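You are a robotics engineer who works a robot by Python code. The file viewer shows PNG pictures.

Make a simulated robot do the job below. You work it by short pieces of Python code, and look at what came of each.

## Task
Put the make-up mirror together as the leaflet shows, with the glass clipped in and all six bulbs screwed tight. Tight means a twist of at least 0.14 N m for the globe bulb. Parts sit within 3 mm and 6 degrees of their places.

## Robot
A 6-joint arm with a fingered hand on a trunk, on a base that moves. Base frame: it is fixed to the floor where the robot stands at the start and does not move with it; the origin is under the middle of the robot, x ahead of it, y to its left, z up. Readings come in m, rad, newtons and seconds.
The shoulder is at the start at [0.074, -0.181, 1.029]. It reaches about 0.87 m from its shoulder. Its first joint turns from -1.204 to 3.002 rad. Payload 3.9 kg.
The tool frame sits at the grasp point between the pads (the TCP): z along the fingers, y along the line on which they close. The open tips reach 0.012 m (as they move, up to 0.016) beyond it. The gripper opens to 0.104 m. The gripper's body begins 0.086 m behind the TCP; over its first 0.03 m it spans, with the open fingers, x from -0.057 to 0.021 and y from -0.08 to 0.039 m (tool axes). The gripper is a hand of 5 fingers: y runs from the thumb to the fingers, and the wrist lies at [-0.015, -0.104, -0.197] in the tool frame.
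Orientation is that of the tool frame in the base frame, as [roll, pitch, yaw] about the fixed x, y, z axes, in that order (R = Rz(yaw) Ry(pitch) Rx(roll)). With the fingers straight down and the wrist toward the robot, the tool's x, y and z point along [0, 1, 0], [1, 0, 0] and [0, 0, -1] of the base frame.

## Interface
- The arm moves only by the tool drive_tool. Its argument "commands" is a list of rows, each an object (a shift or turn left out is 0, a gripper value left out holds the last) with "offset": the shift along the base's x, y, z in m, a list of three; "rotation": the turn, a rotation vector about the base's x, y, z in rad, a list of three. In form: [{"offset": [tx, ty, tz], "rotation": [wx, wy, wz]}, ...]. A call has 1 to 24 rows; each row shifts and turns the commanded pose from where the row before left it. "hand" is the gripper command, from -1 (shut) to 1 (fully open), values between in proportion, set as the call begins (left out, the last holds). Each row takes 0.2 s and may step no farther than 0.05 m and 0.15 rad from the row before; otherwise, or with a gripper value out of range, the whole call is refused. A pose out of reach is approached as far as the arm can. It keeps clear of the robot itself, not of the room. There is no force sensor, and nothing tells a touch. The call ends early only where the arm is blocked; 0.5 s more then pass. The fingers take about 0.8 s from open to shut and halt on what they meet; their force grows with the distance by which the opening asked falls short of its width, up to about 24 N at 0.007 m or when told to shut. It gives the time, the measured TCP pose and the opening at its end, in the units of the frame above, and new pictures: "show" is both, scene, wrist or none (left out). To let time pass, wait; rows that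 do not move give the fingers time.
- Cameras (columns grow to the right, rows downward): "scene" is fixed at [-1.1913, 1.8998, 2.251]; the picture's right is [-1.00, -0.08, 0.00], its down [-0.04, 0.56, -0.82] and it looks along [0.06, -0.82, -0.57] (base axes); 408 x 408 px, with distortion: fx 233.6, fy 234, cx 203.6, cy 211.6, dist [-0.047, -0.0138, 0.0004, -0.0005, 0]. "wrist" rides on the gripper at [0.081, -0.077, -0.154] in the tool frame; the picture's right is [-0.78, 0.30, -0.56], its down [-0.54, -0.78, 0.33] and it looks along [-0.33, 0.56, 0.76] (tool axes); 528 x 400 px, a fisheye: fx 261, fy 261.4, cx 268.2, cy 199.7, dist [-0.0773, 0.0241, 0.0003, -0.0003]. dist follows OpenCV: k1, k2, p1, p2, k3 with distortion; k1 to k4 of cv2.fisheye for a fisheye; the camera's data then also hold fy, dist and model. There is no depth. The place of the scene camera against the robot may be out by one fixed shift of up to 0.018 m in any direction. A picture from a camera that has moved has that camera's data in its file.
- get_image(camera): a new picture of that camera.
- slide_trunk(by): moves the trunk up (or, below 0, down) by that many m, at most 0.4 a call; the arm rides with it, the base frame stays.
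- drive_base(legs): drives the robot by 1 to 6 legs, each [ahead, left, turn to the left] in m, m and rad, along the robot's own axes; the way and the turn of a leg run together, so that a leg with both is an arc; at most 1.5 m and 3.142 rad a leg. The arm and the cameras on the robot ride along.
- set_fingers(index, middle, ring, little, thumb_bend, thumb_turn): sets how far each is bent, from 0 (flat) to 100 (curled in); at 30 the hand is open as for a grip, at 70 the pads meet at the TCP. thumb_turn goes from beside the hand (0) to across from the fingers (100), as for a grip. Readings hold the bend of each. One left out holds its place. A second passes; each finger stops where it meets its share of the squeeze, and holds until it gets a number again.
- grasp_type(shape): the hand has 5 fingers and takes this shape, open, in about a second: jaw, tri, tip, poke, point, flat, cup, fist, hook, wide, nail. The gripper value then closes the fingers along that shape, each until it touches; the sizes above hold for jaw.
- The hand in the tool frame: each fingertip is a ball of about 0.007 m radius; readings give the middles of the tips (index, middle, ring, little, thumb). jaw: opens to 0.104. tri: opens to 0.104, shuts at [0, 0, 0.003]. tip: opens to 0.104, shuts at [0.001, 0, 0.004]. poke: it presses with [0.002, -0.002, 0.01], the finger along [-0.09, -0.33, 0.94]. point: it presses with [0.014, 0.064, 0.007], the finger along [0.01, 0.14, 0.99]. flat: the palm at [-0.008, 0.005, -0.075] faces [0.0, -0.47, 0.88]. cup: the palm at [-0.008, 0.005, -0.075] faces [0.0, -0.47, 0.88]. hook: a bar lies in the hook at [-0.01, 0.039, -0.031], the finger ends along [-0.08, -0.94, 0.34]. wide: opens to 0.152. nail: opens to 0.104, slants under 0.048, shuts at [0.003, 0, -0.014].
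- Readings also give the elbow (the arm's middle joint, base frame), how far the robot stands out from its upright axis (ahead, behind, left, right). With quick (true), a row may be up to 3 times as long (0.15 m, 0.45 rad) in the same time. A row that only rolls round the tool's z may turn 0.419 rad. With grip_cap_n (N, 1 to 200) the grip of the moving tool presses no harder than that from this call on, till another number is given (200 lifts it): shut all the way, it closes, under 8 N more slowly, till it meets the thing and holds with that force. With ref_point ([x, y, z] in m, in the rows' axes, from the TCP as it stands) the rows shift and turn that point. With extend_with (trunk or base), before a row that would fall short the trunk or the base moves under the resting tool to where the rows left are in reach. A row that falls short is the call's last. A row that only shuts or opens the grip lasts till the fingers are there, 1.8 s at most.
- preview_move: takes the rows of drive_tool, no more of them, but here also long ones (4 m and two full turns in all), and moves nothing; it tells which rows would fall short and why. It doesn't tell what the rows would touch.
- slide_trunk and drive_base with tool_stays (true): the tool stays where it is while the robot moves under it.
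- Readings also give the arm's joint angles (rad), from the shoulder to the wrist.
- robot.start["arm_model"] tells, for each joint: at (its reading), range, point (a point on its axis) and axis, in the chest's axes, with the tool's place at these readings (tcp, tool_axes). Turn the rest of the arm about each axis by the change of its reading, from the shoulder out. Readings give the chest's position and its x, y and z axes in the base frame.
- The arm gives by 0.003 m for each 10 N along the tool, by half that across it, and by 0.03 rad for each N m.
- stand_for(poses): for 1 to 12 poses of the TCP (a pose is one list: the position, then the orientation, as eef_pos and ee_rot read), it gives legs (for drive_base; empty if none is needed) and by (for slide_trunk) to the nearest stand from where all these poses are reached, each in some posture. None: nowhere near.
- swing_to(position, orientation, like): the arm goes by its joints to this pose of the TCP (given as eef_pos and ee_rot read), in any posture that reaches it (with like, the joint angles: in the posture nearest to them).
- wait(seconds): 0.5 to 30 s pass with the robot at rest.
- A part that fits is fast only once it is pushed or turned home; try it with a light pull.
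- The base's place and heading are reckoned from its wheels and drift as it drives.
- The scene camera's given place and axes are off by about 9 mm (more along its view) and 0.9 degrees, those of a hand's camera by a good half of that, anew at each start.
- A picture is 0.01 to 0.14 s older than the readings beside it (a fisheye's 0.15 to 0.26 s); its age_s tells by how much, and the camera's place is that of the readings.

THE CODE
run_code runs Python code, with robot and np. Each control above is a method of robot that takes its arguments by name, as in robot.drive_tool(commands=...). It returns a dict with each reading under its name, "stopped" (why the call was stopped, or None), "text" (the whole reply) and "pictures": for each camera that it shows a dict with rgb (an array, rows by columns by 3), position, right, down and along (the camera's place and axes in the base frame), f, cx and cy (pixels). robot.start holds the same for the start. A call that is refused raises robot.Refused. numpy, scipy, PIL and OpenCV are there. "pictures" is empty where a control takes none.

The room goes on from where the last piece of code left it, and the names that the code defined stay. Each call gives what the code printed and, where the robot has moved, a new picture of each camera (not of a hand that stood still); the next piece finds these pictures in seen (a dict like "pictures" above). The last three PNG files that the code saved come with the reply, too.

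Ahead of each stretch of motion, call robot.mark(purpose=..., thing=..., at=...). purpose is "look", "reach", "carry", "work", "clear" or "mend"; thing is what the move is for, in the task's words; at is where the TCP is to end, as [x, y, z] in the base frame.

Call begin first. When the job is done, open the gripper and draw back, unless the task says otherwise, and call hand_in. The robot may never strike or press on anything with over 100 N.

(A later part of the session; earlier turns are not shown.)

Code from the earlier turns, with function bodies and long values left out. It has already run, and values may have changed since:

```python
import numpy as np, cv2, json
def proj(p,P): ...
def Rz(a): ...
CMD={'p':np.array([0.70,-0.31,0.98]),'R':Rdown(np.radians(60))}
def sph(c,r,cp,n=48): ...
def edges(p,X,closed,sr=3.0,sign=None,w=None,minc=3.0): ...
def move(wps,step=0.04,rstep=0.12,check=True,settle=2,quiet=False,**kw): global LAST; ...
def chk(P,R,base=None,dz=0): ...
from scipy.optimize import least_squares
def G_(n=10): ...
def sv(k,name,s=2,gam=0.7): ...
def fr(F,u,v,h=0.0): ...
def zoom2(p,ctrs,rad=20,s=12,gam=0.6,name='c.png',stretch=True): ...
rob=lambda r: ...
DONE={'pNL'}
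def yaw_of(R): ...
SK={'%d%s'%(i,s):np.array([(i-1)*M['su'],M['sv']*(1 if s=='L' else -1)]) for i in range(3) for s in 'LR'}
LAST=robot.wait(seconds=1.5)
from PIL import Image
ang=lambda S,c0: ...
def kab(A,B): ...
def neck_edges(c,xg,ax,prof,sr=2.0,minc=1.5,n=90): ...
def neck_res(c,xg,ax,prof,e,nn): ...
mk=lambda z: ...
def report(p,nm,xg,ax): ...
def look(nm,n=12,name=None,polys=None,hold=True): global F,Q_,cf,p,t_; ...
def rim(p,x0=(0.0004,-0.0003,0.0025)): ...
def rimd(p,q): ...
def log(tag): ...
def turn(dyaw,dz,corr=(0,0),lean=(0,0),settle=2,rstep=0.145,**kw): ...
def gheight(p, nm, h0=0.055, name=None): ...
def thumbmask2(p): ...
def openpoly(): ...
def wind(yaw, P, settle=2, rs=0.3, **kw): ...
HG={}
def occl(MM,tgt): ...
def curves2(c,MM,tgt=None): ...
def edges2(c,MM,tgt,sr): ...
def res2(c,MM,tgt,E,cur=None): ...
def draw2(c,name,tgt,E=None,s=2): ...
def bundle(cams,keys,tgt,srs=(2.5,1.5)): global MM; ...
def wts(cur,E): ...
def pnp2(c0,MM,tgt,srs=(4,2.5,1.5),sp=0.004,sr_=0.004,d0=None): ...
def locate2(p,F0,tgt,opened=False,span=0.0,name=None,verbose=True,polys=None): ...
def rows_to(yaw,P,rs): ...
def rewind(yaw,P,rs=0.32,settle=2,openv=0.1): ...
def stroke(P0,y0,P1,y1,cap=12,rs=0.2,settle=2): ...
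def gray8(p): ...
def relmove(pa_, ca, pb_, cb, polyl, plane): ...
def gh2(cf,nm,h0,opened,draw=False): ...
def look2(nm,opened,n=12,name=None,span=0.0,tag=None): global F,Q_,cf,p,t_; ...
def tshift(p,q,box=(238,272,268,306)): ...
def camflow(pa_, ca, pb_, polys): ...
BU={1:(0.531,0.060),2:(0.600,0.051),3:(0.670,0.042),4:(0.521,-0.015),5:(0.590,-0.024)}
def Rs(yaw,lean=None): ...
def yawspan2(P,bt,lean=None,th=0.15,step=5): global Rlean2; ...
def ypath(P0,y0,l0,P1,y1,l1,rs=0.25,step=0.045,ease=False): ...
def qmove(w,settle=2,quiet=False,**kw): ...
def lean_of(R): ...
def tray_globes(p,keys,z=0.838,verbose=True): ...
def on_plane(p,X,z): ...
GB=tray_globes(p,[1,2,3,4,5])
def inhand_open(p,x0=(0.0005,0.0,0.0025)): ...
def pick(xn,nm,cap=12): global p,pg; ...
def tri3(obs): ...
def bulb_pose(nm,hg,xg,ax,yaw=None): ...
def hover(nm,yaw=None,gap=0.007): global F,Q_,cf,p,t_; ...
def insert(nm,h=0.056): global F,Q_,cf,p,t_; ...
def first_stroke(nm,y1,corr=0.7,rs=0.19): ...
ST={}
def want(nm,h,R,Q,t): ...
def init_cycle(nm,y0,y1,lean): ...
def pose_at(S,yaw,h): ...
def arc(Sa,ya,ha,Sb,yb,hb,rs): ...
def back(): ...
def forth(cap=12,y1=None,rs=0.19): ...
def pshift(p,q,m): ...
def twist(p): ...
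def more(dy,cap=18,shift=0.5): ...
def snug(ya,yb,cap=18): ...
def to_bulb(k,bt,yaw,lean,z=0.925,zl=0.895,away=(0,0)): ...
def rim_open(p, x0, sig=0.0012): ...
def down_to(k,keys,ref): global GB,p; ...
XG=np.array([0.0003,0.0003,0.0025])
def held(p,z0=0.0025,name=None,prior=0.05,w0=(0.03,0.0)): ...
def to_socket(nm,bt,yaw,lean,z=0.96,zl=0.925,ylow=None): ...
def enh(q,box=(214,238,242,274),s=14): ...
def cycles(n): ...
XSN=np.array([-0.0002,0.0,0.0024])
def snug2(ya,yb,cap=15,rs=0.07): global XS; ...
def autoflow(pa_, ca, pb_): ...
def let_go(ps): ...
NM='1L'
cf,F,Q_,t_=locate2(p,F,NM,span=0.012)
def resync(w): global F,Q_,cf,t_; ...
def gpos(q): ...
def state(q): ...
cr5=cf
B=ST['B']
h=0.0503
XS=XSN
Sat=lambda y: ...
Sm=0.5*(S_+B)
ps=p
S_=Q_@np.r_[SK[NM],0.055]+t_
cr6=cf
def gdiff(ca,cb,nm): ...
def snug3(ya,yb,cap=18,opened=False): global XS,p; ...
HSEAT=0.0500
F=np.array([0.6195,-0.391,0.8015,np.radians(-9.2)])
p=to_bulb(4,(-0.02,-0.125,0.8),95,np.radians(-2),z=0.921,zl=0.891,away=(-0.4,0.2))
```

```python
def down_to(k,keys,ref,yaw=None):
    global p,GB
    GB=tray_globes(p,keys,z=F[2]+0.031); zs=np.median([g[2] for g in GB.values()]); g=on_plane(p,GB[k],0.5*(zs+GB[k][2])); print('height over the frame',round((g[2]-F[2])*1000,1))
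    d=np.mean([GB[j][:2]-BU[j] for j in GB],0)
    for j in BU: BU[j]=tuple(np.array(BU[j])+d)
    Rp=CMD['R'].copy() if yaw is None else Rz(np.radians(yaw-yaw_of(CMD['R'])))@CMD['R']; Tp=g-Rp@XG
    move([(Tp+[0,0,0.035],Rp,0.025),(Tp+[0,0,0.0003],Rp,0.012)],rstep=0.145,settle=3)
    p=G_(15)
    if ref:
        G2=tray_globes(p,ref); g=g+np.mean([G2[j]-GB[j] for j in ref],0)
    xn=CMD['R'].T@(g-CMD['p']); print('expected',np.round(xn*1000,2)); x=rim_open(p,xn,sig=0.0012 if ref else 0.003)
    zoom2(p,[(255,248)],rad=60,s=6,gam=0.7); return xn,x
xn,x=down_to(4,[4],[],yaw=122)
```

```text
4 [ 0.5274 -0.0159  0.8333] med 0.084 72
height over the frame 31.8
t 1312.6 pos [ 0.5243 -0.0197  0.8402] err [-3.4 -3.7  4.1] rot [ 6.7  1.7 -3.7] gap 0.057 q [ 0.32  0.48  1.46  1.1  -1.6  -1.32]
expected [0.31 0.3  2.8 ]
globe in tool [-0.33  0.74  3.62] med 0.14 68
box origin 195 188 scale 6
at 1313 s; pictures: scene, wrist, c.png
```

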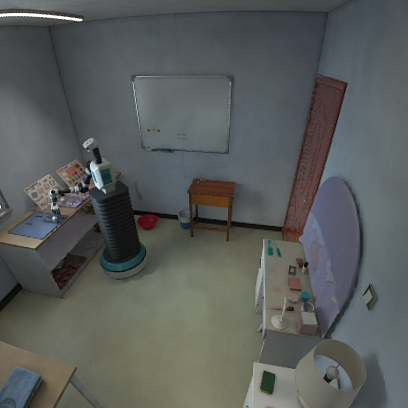

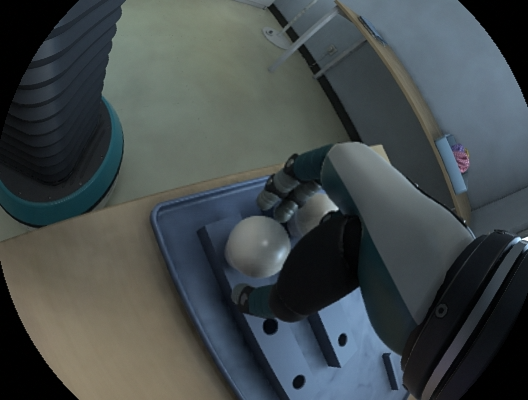

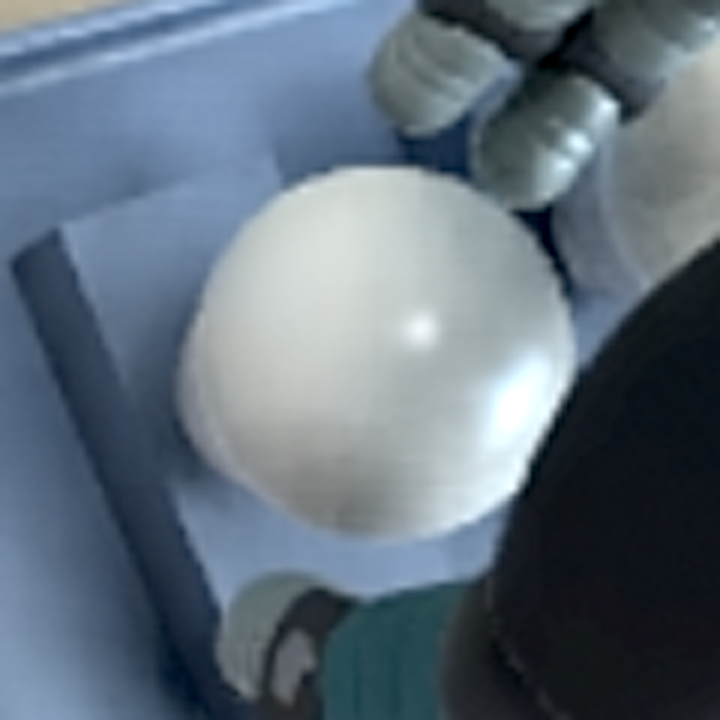

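```python
NM='0R'
pick(0.5*(x+xn),NM); ph=p
xh,ah=held(p); i1=held.im
assert abs(ah[0])<0.13 and abs(ah[1])<0.08
p=to_socket(NM,(-0.02,-0.125,0.13),86,-0.04,z=0.947,zl=0.911,ylow=92); sv(p['k'],'a.png')
cf,F,Q_,t_=locate2(p,F,NM,span=0.012)
x2,a2=held(p); Image.fromarray(np.hstack([i1,held.im,enh(ph)[:484],enh(p)[:484]])).save('c.png')
Tg=fr(F,*SK[NM],0.056); print([(y,float(chk(Tg,Rs(y,-0.04))[0])) for y in (108,104,100,96,92,60,0,-60,-108,-112,-116,-120,-124,-128)])
```

```text
t 1314.9 pos [ 0.5262 -0.0188  0.839 ] err [-1.7 -3.2  3.6] rot [ 6.4  0.3 -1.7] gap 0.0355 q [ 0.32  0.48  1.45  1.09 -1.6  -1.32]
t 1316.4 pos [ 0.525  -0.0183  0.8902] err [-2.9 -2.7  4.8] rot [ 6.4  0.3 -1.7] gap 0.0355 q [ 0.33  0.54  1.59  1.16 -1.67 -1.2 ]
globe [ 1.75 -0.14  2.6 ] 0.11 53 axis mrad [35. -2.] 26 med 0.15 tip [ 3.36 -0.21]
margins 0.2 0.33 [ 0.62  -0.082  0.947] 124 xmax 0.621
t 1317.7 pos [ 0.6204 -0.0868  0.9506] err [ 0.7 -4.4  3.6] rot [8.7 6.  0.8] gap 0.0354 q [ 0.58  0.72  1.26  1.3  -1.81 -1.41]
t 1320.1 stopped None pos [ 0.5098 -0.4816  0.9516] rot [3.138 0.042 3.088] gap 0.0357 q [ 0.58  0.72  0.    1.26  1.29 -1.81 -1.41] bend [56.0, 57.0, 100.0, 100.0, 55.0, 100.0]
base [-0.0217, -0.1258, 0.141] [0.535, 0.321, 0.29, 0.581]
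ridden cmd - reading [-2.4 -0.9 -4.6] [-3.5  2.2 -5.4] None
t 1321.7 pos [ 0.5072 -0.4881  0.9152] err [ 2.1 -0.7  4.2] rot [6.5 1.2 5.9] gap 0.0363 q [ 0.62  0.66  1.1   1.21 -1.83 -1.61]
loc med 0.09 309 348 F [ 0.6163 -0.3865  0.8007] -9.0 tilt [-1.8  4.2] TCP-socket [  3.76  -4.05 110.27]
globe [ 1.49 -0.2   2.59] 0.13 55 axis mrad [143.   8.] 28 med 0.21 tip [8.08 0.18]
[(108, 0.02), (104, 0.16), (100, 0.21), (96, 0.24), (92, 0.28), (60, 0.67), (0, 0.65), (-60, 0.41), (-108, 0.19), (-112, 0.17), (-116, 0.15), (-120, 0.13), (-124, 0.12), (-128, 0.11)]
at 1322 s; pictures: scene, wrist, a.png, c.png
```

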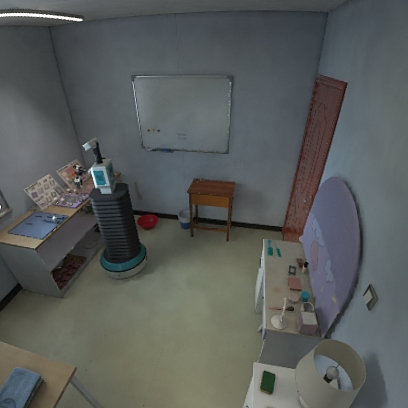

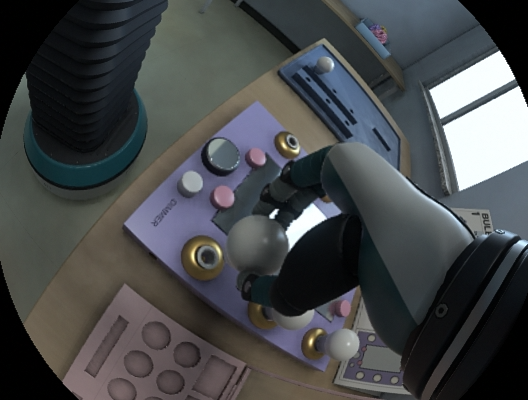

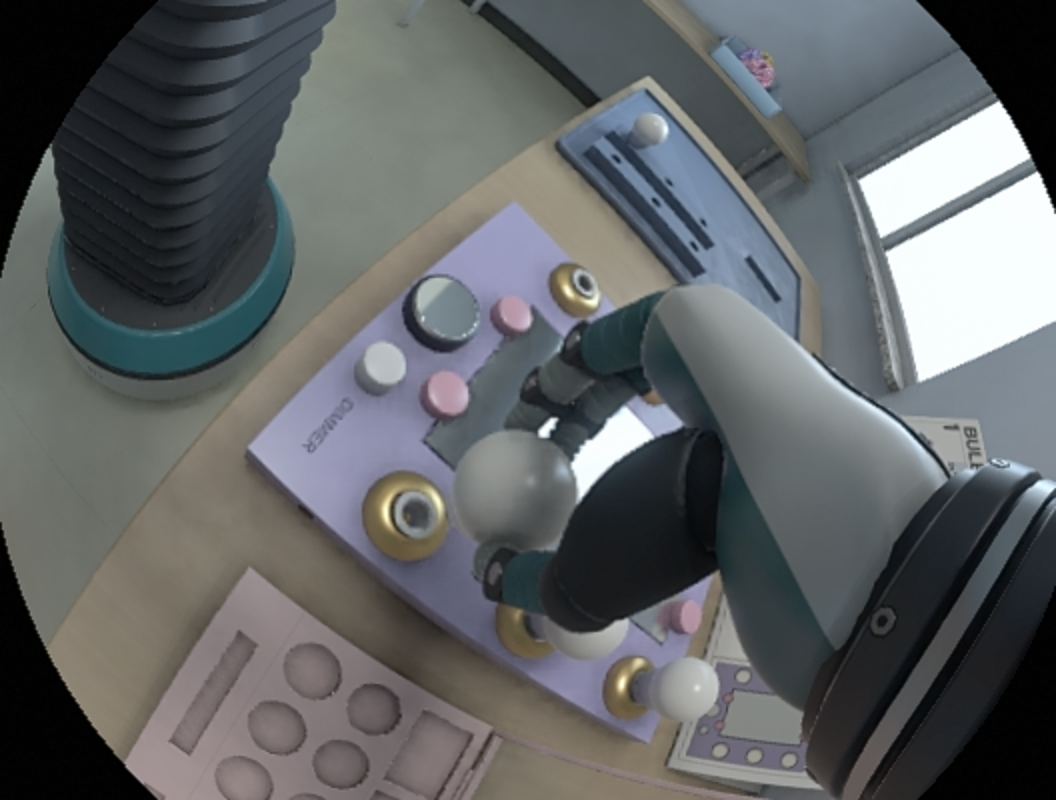

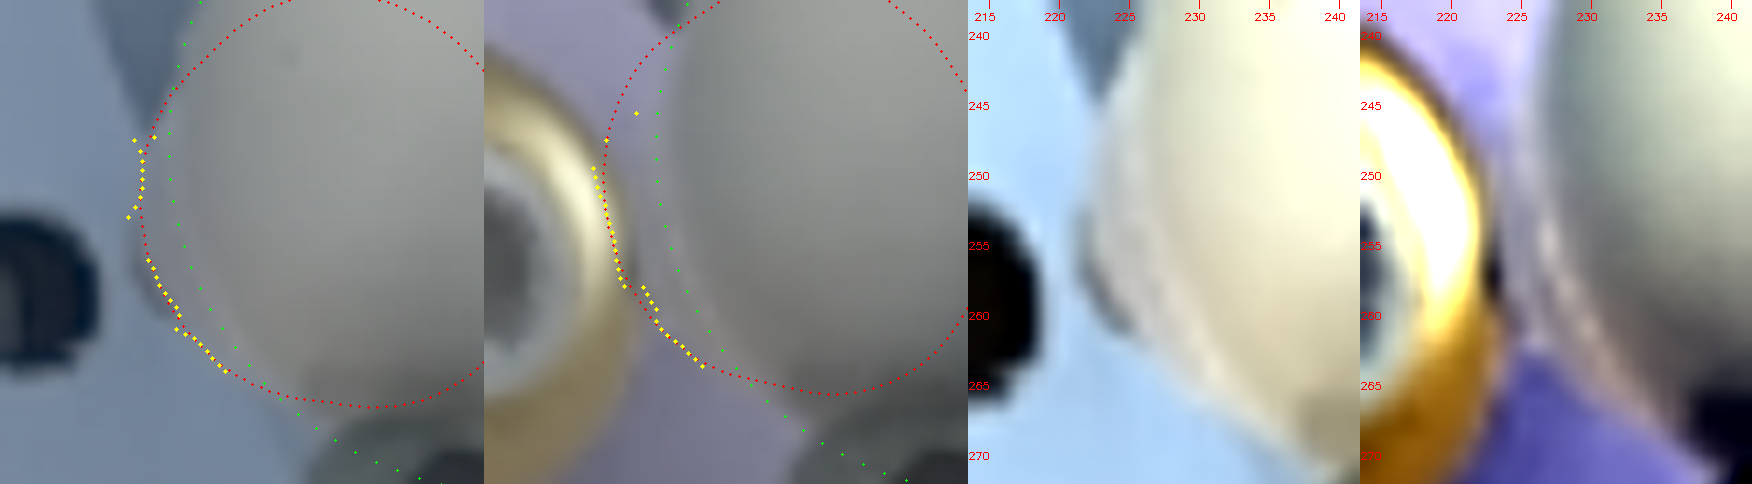

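```python
xg=np.array([0.0012,-0.0001,0.0028]); ax=np.array([0.045,-0.011,1.]); ax/=np.linalg.norm(ax)
hover(NM,100)
```

```text
t 1322.9 pos [ 0.5065 -0.4818  0.8792] err [3.4 0.9 4.8] rot [ 4.  -0.8  8.6] gap 0.0363 q [ 0.7   0.58  0.88  1.08 -1.84 -1.87]
loc med 0.08 234 270 F [ 0.6184 -0.3879  0.8013] -9.28 tilt [-0.7  3.1] TCP-socket [-0.82  1.03 73.07]
globe-socket [-1.81  0.61] h 70.22 | tip [-1.81  0.66] h 24.2 | lean mrad [0. 1.]
at 1323 s; pictures: scene, wrist, c.png
```

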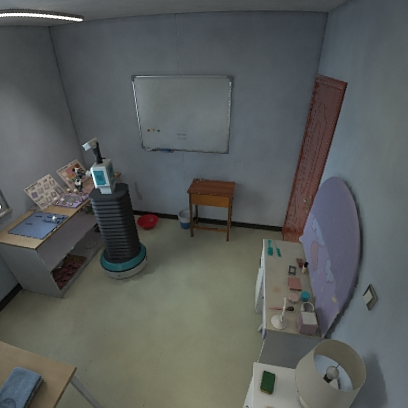

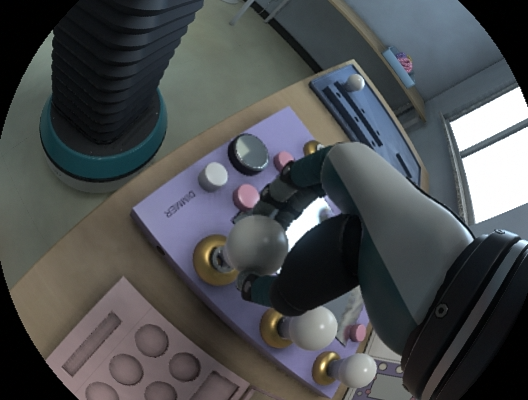

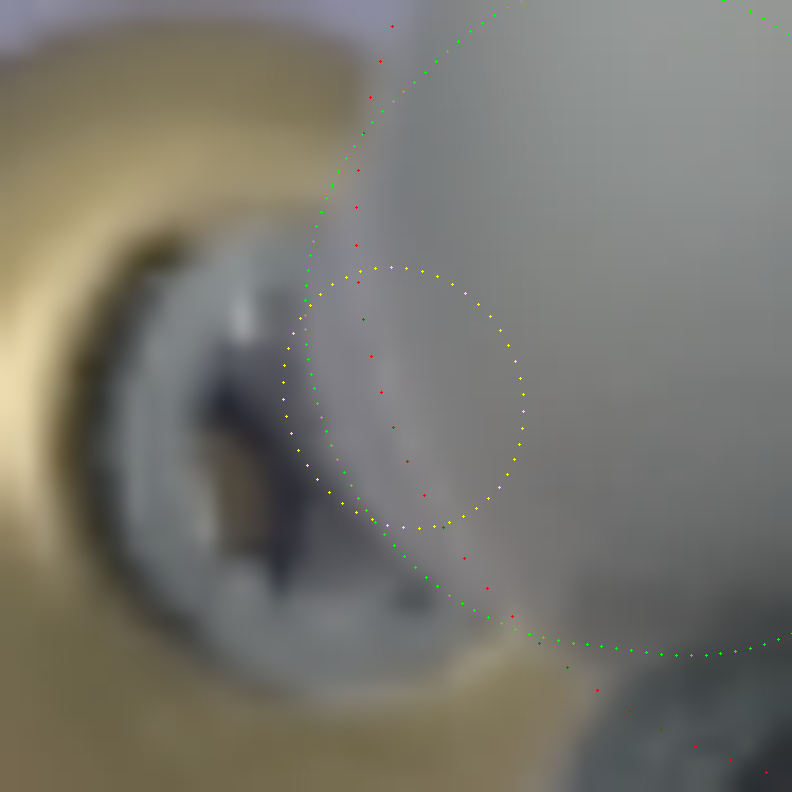

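```python
insert(NM)
```

```text
t 1324.4 pos [ 0.5084 -0.4823  0.8654] err [3.6 1.4 5.3] rot [ 3.8 -3.3  7.6] gap 0.0366 q [ 0.73  0.57  0.8   1.04 -1.82 -1.92]
loc med 0.08 224 251 F [ 0.6183 -0.3878  0.7994] -9.25 tilt [0.9 0.6] TCP-socket [ 0.92  0.57 60.73]
    in globe h 58.62 side -0.23 r 22.21 med 0.14 50
globe-socket [-0.07  0.15] h 57.88 | tip [-0.01  0.12] h 11.9 | lean mrad [ 1. -1.]
rim change px [(-118, -0.37), (-113, -0.37), (-108, -0.5), (-103, -0.12), (-98, 0.0), (-93, 0.0), (-88, 0.12), (-83, 0.12), (-78, 0.0), (-58, 0.25), (-53, 0.25), (-48, 0.5), (-43, 0.37), (-38, 0.75), (-33, -0.25)]
box origin 195 210 scale 10
at 1324 s; pictures: scene, wrist, c.png
```

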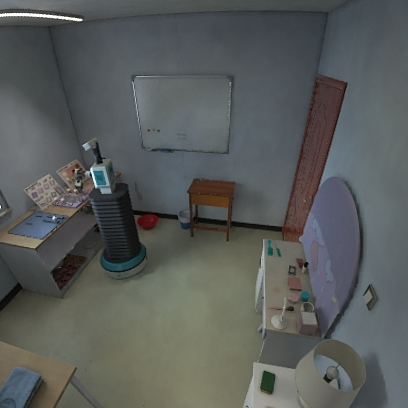

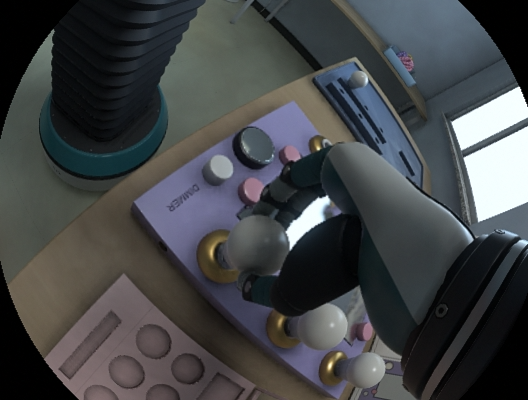

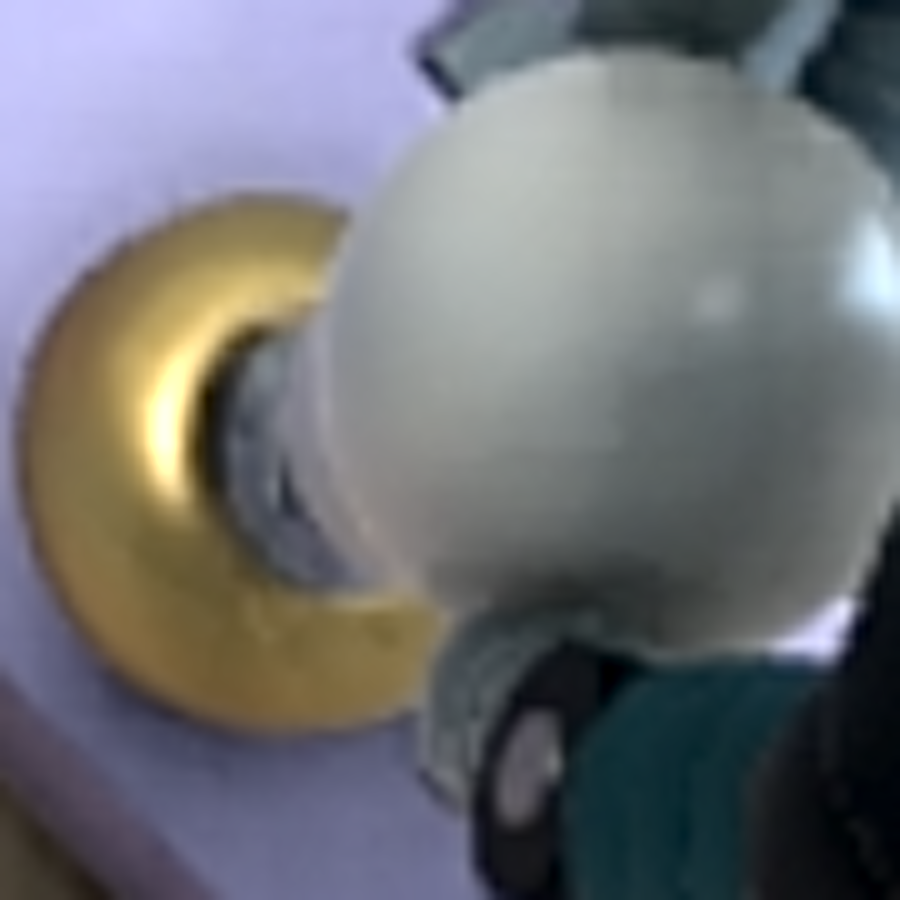

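```python
first_stroke(NM,-116)
assert 0.056<look2.h<0.0578
init_cycle(NM,100,-116,-0.04)
cycles(2); print(state(p)); sv(p['k'],'a.png')
```

```text
t 1329.1 pos [ 0.5059 -0.4835  0.8652] err [3.1 0.1 6. ] rot [-4.2 -1.4  1.3] gap 0.0358 q [ 0.63  0.19  0.94 -0.44 -1.89  1.95]
loc med 0.18 112 138 F [ 0.6194 -0.3877  0.7996] -9.13 tilt [ 0.  -3.5] TCP-socket [-2.41  0.46 59.59]
    end1 globe h 56.88 side -0.33 r 22.25 med 0.13 54
    thumb [ 0.9  0.1 -0.3]
socket in cmd [ 0.5038 -0.4841  0.8554] [ 0.5051 -0.4845  0.8546]
loc med 0.08 207 233 F [ 0.6183 -0.3863  0.8003] -8.91 tilt [5.7 3.8] TCP-socket [-0.58 -1.14 59.17]
    open2 globe h 56.61 side -0.52 r 22.07 med 0.13 66
loc med 0.16 107 127 F [ 0.6199 -0.3877  0.7992] -9.54 tilt [ 4.1 -7.5] TCP-socket [-0.08 -0.57 57.65]
    end2 globe h 55.13 side -0.53 r 22.23 med 0.12 55
    expected 55.05 thumb [ 0.89 -1.2   0.2 ] tip x 0.0007 t 1339.1
loc med 0.08 207 237 F [ 0.6191 -0.3873  0.7993] -8.93 tilt [1.9 5.7] TCP-socket [-0.72  0.6  58.39]
    open3 globe h 54.95 side -0.49 r 22.12 med 0.12 65
loc med 0.18 107 126 F [ 0.6197 -0.3874  0.7982] -9.75 tilt [ 0.3 -5. ] TCP-socket [ 0.84 -0.84 56.63]
    end3 globe h 53.46 side -0.47 r 22.22 med 0.13 53
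    expected 53.33 thumb [ 0.88 -0.3   0.5 ] tip x -0.0007 t 1348.9
[-0.27  0.08 -0.55]
at 1349 s; pictures: scene, wrist, a.png
```

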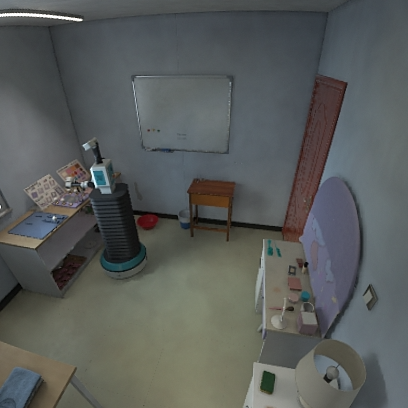

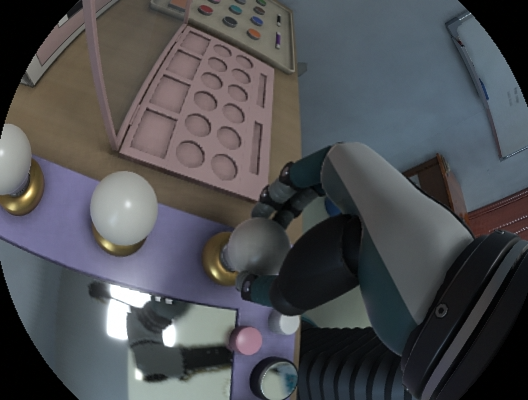

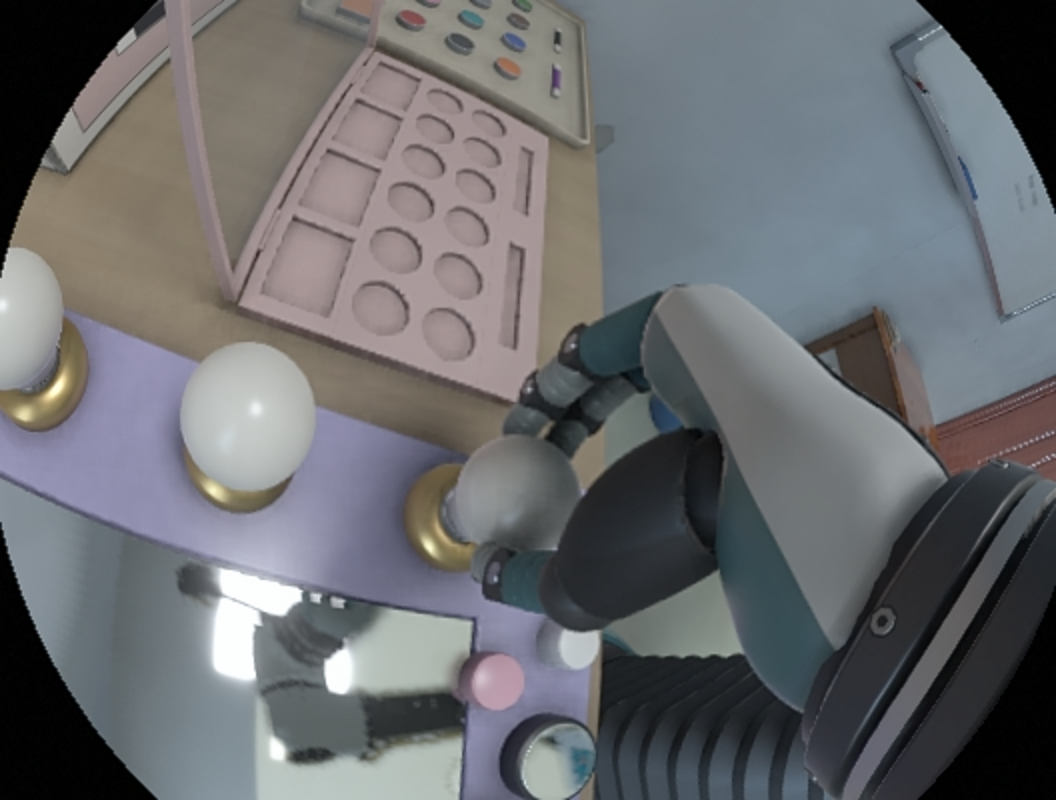

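```python
cycles(2); print(state(p))
assert ST['n']==5 and look2.h<0.0509
snug3(-94,-113)
```

```text
loc med 0.09 211 239 F [ 0.6184 -0.3873  0.7995] -8.97 tilt [3.7 7.2] TCP-socket [ 0.64  0.02 55.61]
    open4 globe h 53.27 side -0.55 r 22.08 med 0.11 65
loc med 0.17 102 124 F [ 0.6189 -0.3861  0.7975] -9.14 tilt [ 0.4 -2. ] TCP-socket [ 0.02 -0.57 54.86]
    end4 globe h 51.73 side -0.55 r 22.24 med 0.12 55
    expected 51.64 thumb [ 0.91 -1.1   0.  ] tip x 0.0017 t 1360.1
loc med 0.08 199 221 F [ 0.6207 -0.386   0.7981] -8.98 tilt [0.4 7.5] TCP-socket [-1.74 -1.61 55.29]
    open5 globe h 51.49 side -0.63 r 22.08 med 0.13 63
loc med 0.15 106 123 F [ 0.6197 -0.3867  0.7974] -9.26 tilt [ 1.3 -9.5] TCP-socket [-0.87  0.5  52.66]
    end5 globe h 50.03 side -0.46 r 22.25 med 0.12 55
    expected 50.0 thumb [0.88 1.9  1.5 ] tip x -0.0012 t 1370.4
[ 1.56 -1.63  0.46]
loc med 0.17 137 152 F [ 0.6211 -0.3869  0.7977] -8.9 tilt [-2.3 -3.2] TCP-socket [-1.79  0.52 52.16]
    pre globe h 49.94 side -0.38 r 22.26 med 0.17 73
    off [ 1.98 -0.82  0.23]
t 1376.4 pos [ 0.5078 -0.485   0.8579] err [ 1.2 -1.1  7.9] rot [-4.9  5.3 15.7] gap 0.0331 q [ 0.61  0.19  0.94 -0.44 -1.83  1.9 ]
loc med 0.09 110 124 F [ 0.6203 -0.3874  0.7992] -9.77 tilt [-3.1 -4.2] TCP-socket [ 1.87 -0.76 50.87]
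    snug globe h 49.81 side -0.55 r 22.16 med 0.14 54
globe, thumb, index x: gripped [-0.77 -0.29  0.11] twisted [-2.05 -4.07  1.03]
box origin 190 185 scale 6
at 1376 s; pictures: scene, wrist, c.png
```

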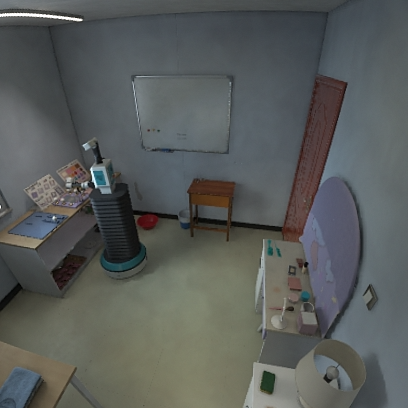

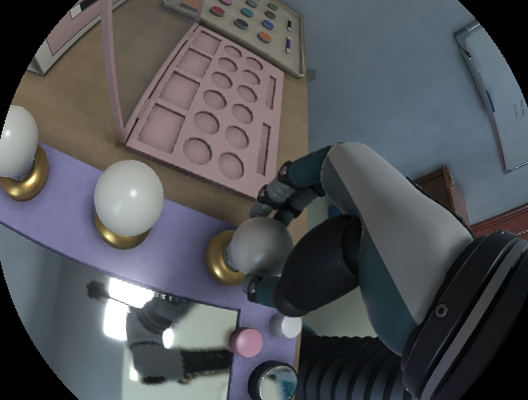

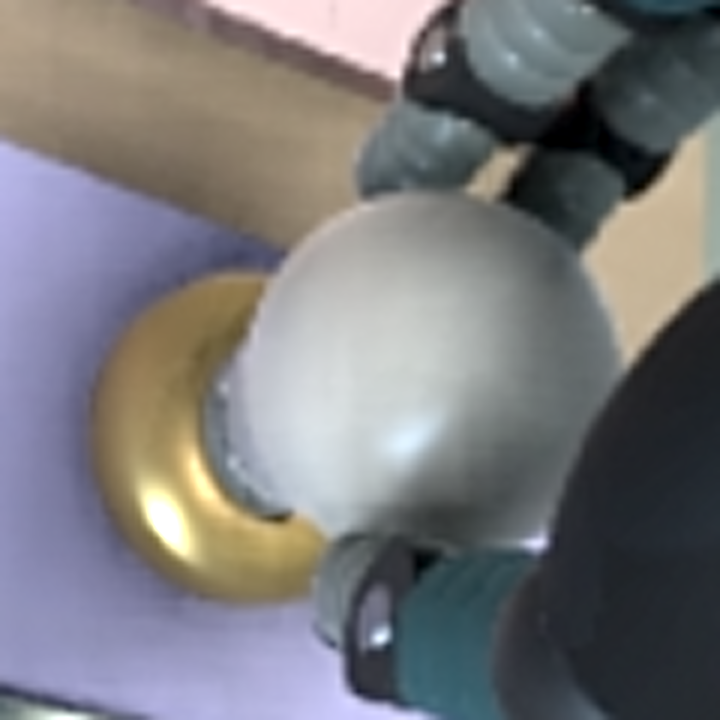

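```python
let_go(p)
DONE.add('b0R'); HG['0R']=0.0500; F=np.array([0.6193,-0.387,0.7985,np.radians(-9.1)])
p=to_bulb(1,(-0.06,-0.06,0.8),100,np.radians(-2),z=0.918,zl=0.888,away=(-0.2,0.5)); sv(p['k'],'a.png')
```

```text
t 1378.1 pos [ 0.5069 -0.4847  0.8577] err [ 0.3 -0.8  7.7] rot [-3.1  4.5  4.6] gap 0.0568 q [ 0.62  0.19  0.93 -0.44 -1.84  1.91]
loc med 0.17 107 126 F [ 0.6205 -0.3866  0.798 ] -9.21 tilt [-3.  -3.6] TCP-socket [ 0.69 -0.66 52.06]
    rel globe h 49.5 side -0.31 r 22.27 med 0.11 73
held against free: TCP shift mm [ 1.09 -0.   -1.21] turn mrad [-1.95 -1.59 10.53] -> N m 0.35
margins 0.5 0.63 [ 0.524 -0.398  0.918] 62
least margin on the way 0.07
t 1381.4 pos [ 0.5248 -0.3973  0.9268] err [1.2 0.8 8.8] rot [ 7.1 -4.9  8.2] gap 0.0568 q [ 0.38  0.59  1.58  1.08 -1.52 -0.88]
t 1383.5 stopped None pos [0.5395 0.056  0.9264] rot [ 3.134  0.037 -2.969] gap 0.0568 q [ 0.38  0.59  0.    1.58  1.08 -1.51 -0.87] bend [48.0, 48.0, 95.0, 97.0, 49.0, 100.0]
base [-0.0553, -0.0577, 0.798] [0.56, 0.304, 0.285, 0.483]
ridden cmd - reading [ 3.5  2.6 -8.4] [-7.8  0.8 -2.3] None
t 1384.3 pos [0.5342 0.0546 0.8963] err [-3.7 -4.   8.3] rot [ 9.8 -0.4 -1.6] gap 0.0568 q [ 0.35  0.56  1.54  1.06 -1.46 -0.92]
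at 1384 s; pictures: scene, wrist, a.png
```

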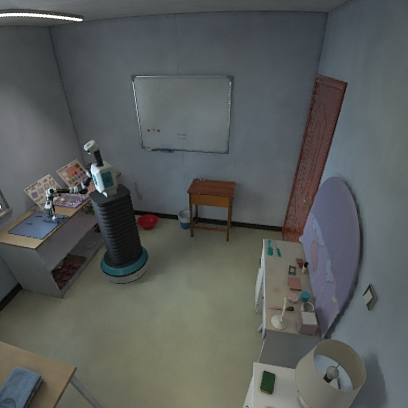

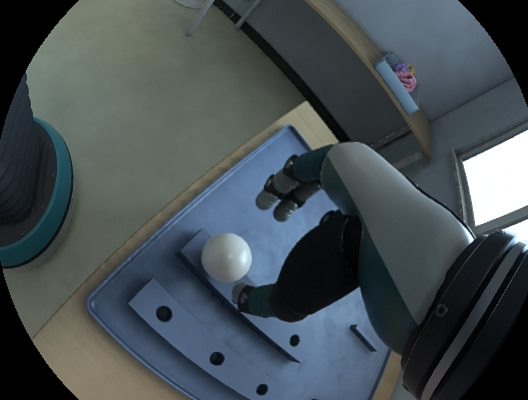

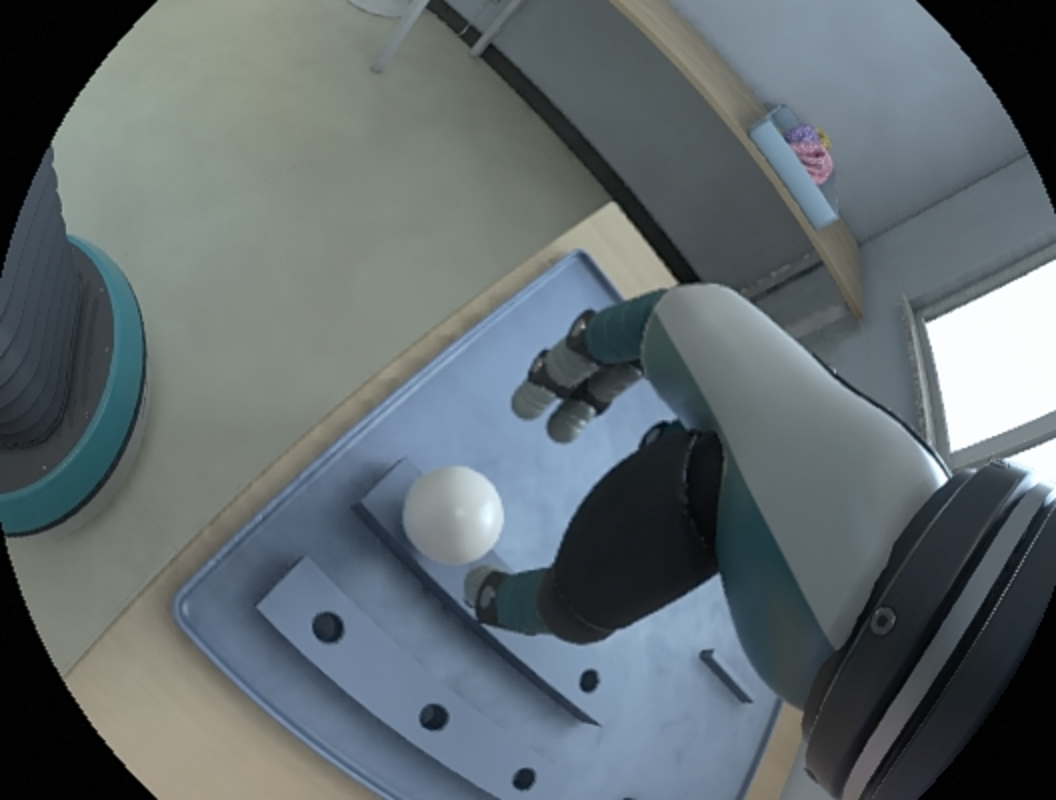

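```python
p_tr=p
xn,x=down_to(1,[1],[])
```

```text
1 [0.54   0.061  0.8284] med 0.086 55
height over the frame 29.9
t 1385.8 pos [0.5354 0.056  0.8387] err [-4.8 -4.8  7.5] rot [ 9.8 -0.4 -1.6] gap 0.0568 q [ 0.36  0.49  1.38  1.01 -1.38 -1.06]
expected [0.31 0.3  2.8 ]
globe in tool [-0.59  2.4   4.92] med 0.18 68
box origin 195 188 scale 6
at 1386 s; pictures: scene, wrist, c.png
```

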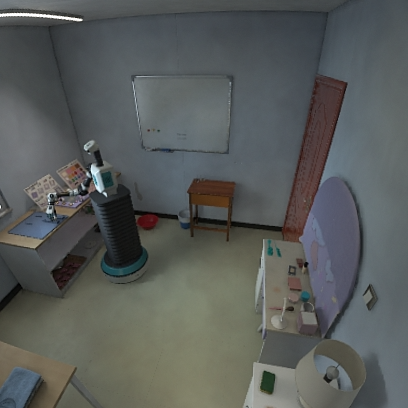

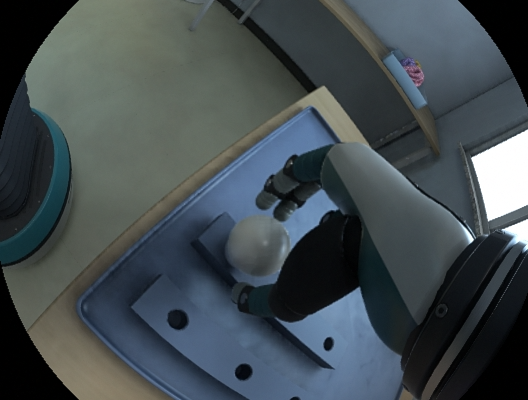

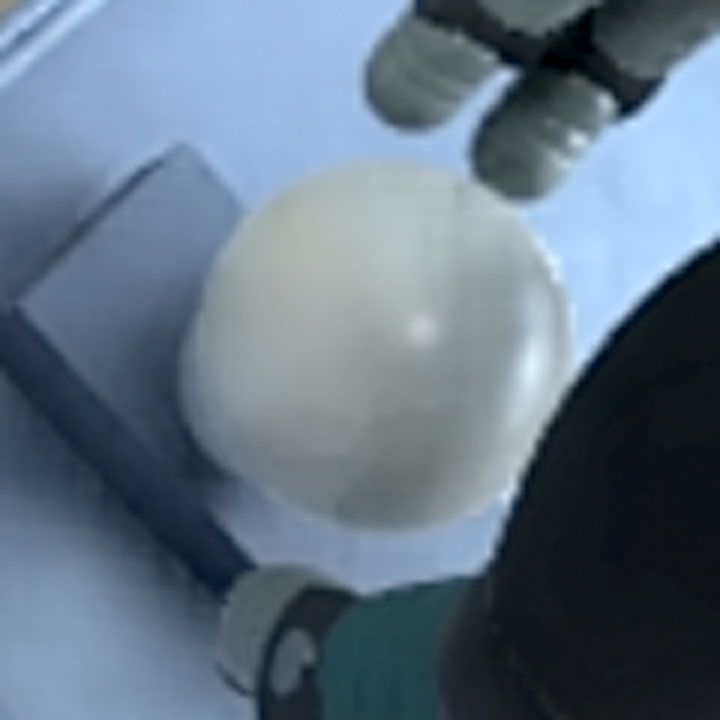

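```python
NM='0L'
pick(np.array([0.0003,0.0014,0.003]),NM); ph=p
xh,ah=held(p); i1=held.im
assert abs(ah[0])<0.13 and abs(ah[1])<0.08
p=to_socket(NM,(-0.06,-0.06,0.41),103,-0.045,z=0.935,zl=0.908,ylow=109); sv(p['k'],'a.png')
cf,F,Q_,t_=locate2(p,F,NM,span=0.012)
x2,a2=held(p); Image.fromarray(np.hstack([i1,held.im,enh(ph)[:484],enh(p)[:484]])).save('c.png')
Tg=fr(F,*SK[NM],0.056); print([(y,float(chk(Tg,Rs(y,-0.04))[0])) for y in (124,120,116,112,108,60,0,-60,-92,-96,-100,-104,-108,-112)])
```

```text
t 1388.4 pos [0.5359 0.058  0.8383] err [-4.2 -3.9  7.6] rot [ 9.8 -0.4 -1.6] gap 0.0374 q [ 0.36  0.48  1.38  1.   -1.38 -1.06]
t 1389.9 pos [0.5365 0.0581 0.8906] err [-3.6 -3.8  9.9] rot [ 9.8 -0.4 -1.6] gap 0.0373 q [ 0.36  0.54  1.51  1.04 -1.46 -0.94]
globe [-0.71  0.59  2.56] 0.12 49 axis mrad [ 49. -34.] 32 med 0.08 tip [ 1.53 -0.97]
margins 0.21 0.33 [ 0.576 -0.015  0.935] 125 xmax 0.577
t 1391.2 pos [ 0.5723 -0.0195  0.9439] err [-4.2 -4.4  8.9] rot [ 9.1  8.9 -0.7] gap 0.0373 q [ 0.56  0.71  1.27  1.3  -1.8  -1.42]
t 1392.7 stopped None pos [ 0.5345 -0.2642  0.943 ] rot [ 3.133  0.051 -2.91 ] gap 0.0373 q [ 0.55  0.71  0.    1.28  1.3  -1.8  -1.43] bend [57.0, 57.0, 100.0, 100.0, 55.0, 100.0]
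base [-0.0663, -0.0625, 0.408] [0.53, 0.311, 0.286, 0.578]
ridden cmd - reading [-0.2  0.9 -8. ] [-9.7  3.9 -7.1] None
t 1393.8 pos [ 0.5439 -0.2603  0.9175] err [ 2.9 -0.7  9.5] rot [ 7.9 -2.6  8.3] gap 0.0361 q [ 0.65  0.63  1.08  1.18 -1.84 -1.64]
loc med 0.15 178 214 F [ 0.6167 -0.3846  0.7962] -9.5 tilt [1.3 2.2] TCP-socket [  2.05  -2.84 111.8 ]
globe [-0.86  0.52  2.56] 0.11 46 axis mrad [ 84. -21.] 25 med 0.19 tip [ 2.98 -0.47]
[(124, -1.0), (120, -0.06), (116, 0.13), (112, 0.24), (108, 0.29), (60, 0.78), (0, 0.53), (-60, 0.37), (-92, 0.23), (-96, 0.21), (-100, 0.19), (-104, 0.18), (-108, 0.16), (-112, 0.16)]
at 1394 s; pictures: scene, wrist, a.png, c.png
```

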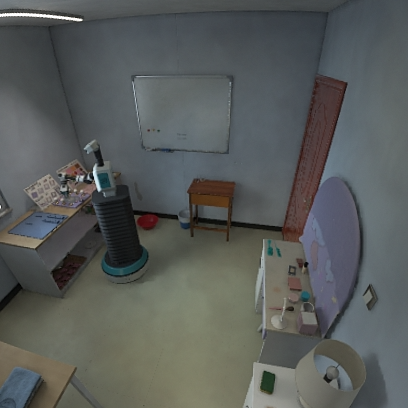

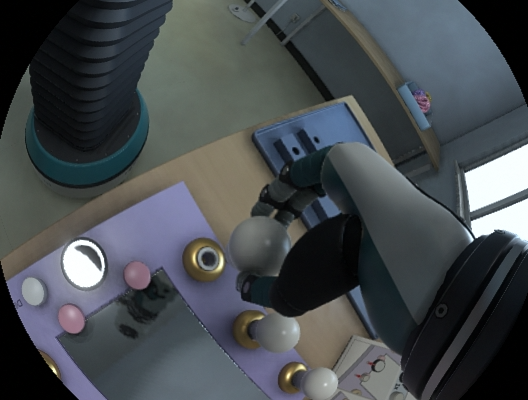

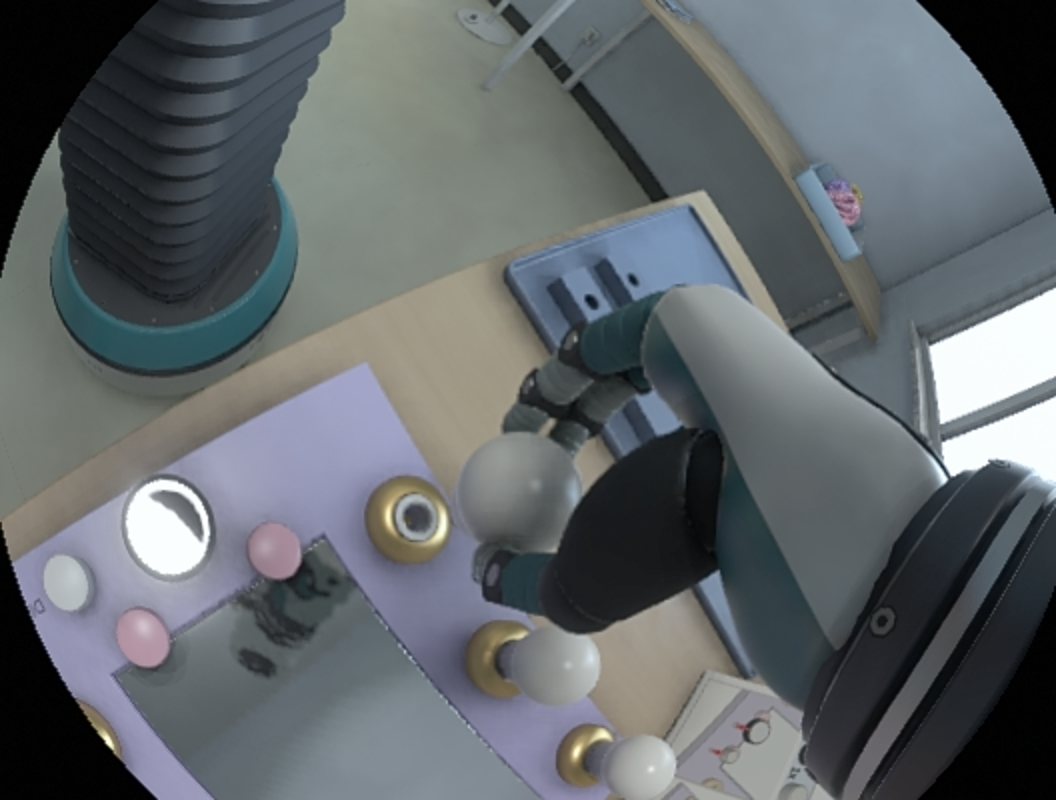

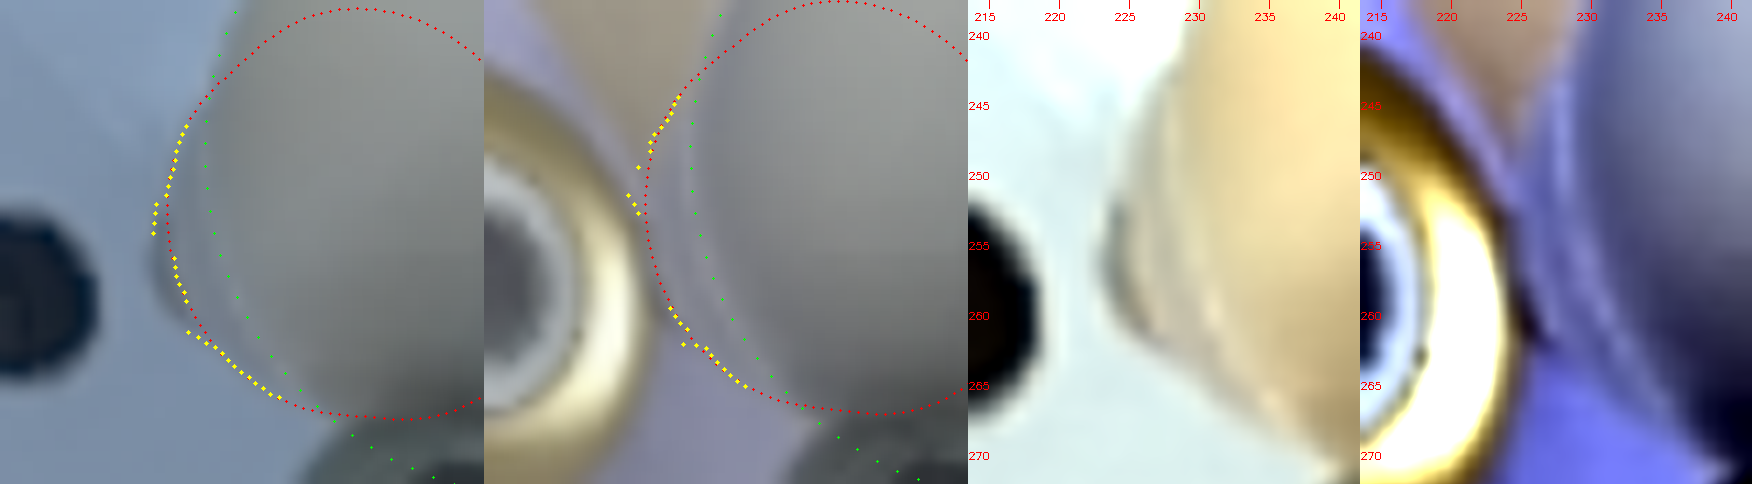

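```python
xg=np.array([-0.0004,0.0002,0.0019]); ax=np.array([0.052,-0.018,1.]); ax/=np.linalg.norm(ax)
hover(NM,112)
```

```text
t 1395.0 pos [ 0.5412 -0.2579  0.8776] err [ 2.2 -1.   8.7] rot [9.5 1.6 7.9] gap 0.0362 q [ 0.69  0.58  0.9   1.1  -1.81 -1.81]
loc med 0.17 150 179 F [ 0.6183 -0.385   0.7972] -9.44 tilt [-3.1  4.1] TCP-socket [-1.48 -0.32 71.63]
globe-socket [-1.19  0.14] h 69.75 | tip [-1.38  0.25] h 23.8 | lean mrad [-4.  2.]
at 1395 s; pictures: scene, wrist, c.png
```

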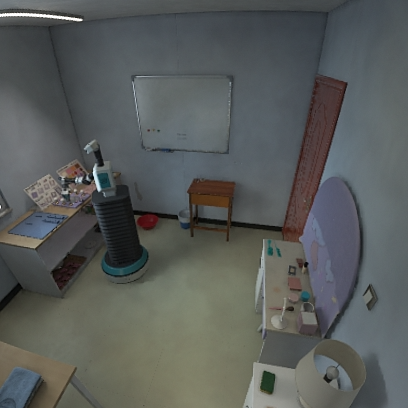

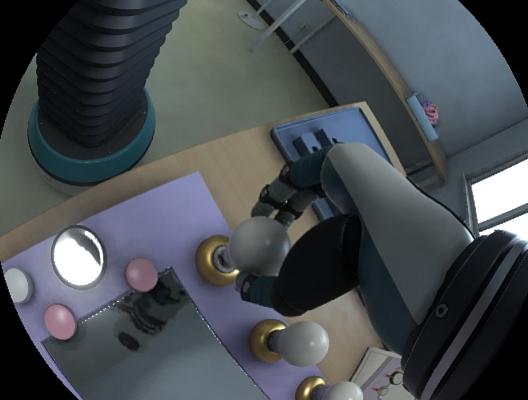

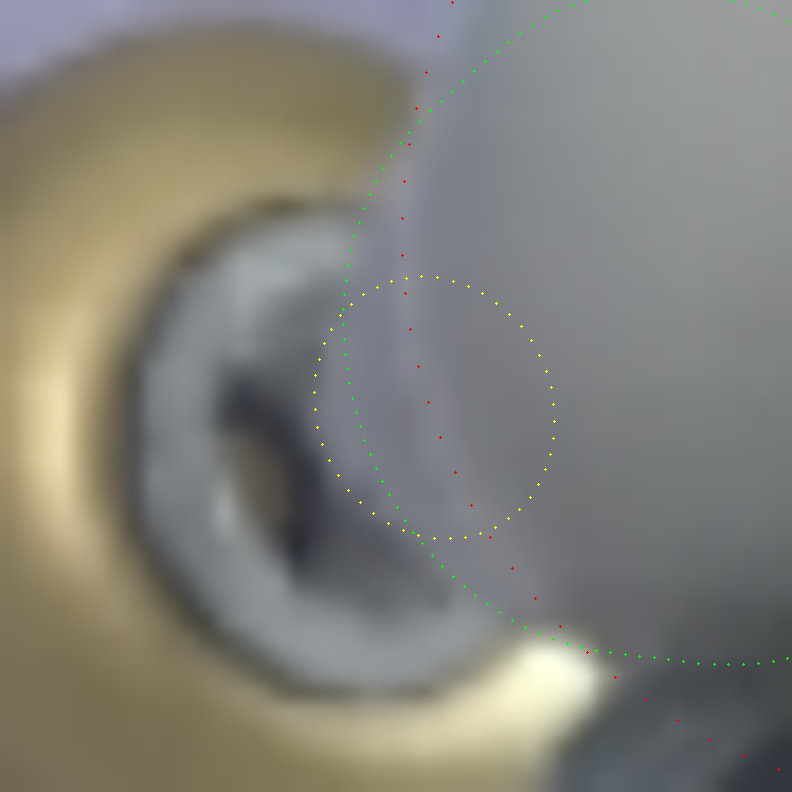

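```python
insert(NM)
```

```text
t 1396.5 pos [ 0.5414 -0.2574  0.8642] err [ 1.2 -0.1  9.1] rot [ 9.  -3.2  8.8] gap 0.0363 q [ 0.7   0.56  0.84  1.08 -1.78 -1.86]
loc med 0.15 138 168 F [ 0.618  -0.3861  0.7962] -9.43 tilt [1.9 5.1] TCP-socket [-0.46  0.57 58.94]
    in globe h 58.14 side -0.47 r 22.17 med 0.18 47
globe-socket [-0.15  1.04] h 57.07 | tip [-0.02  1.2 ] h 11.1 | lean mrad [3. 4.]
rim change px [(-98, 0.75), (-93, 0.12), (-88, 0.12), (-83, 0.12), (-78, 0.12), (-58, 0.75), (-53, 0.87), (-48, 1.0)]
box origin 195 210 scale 10
at 1397 s; pictures: scene, wrist, c.png
```

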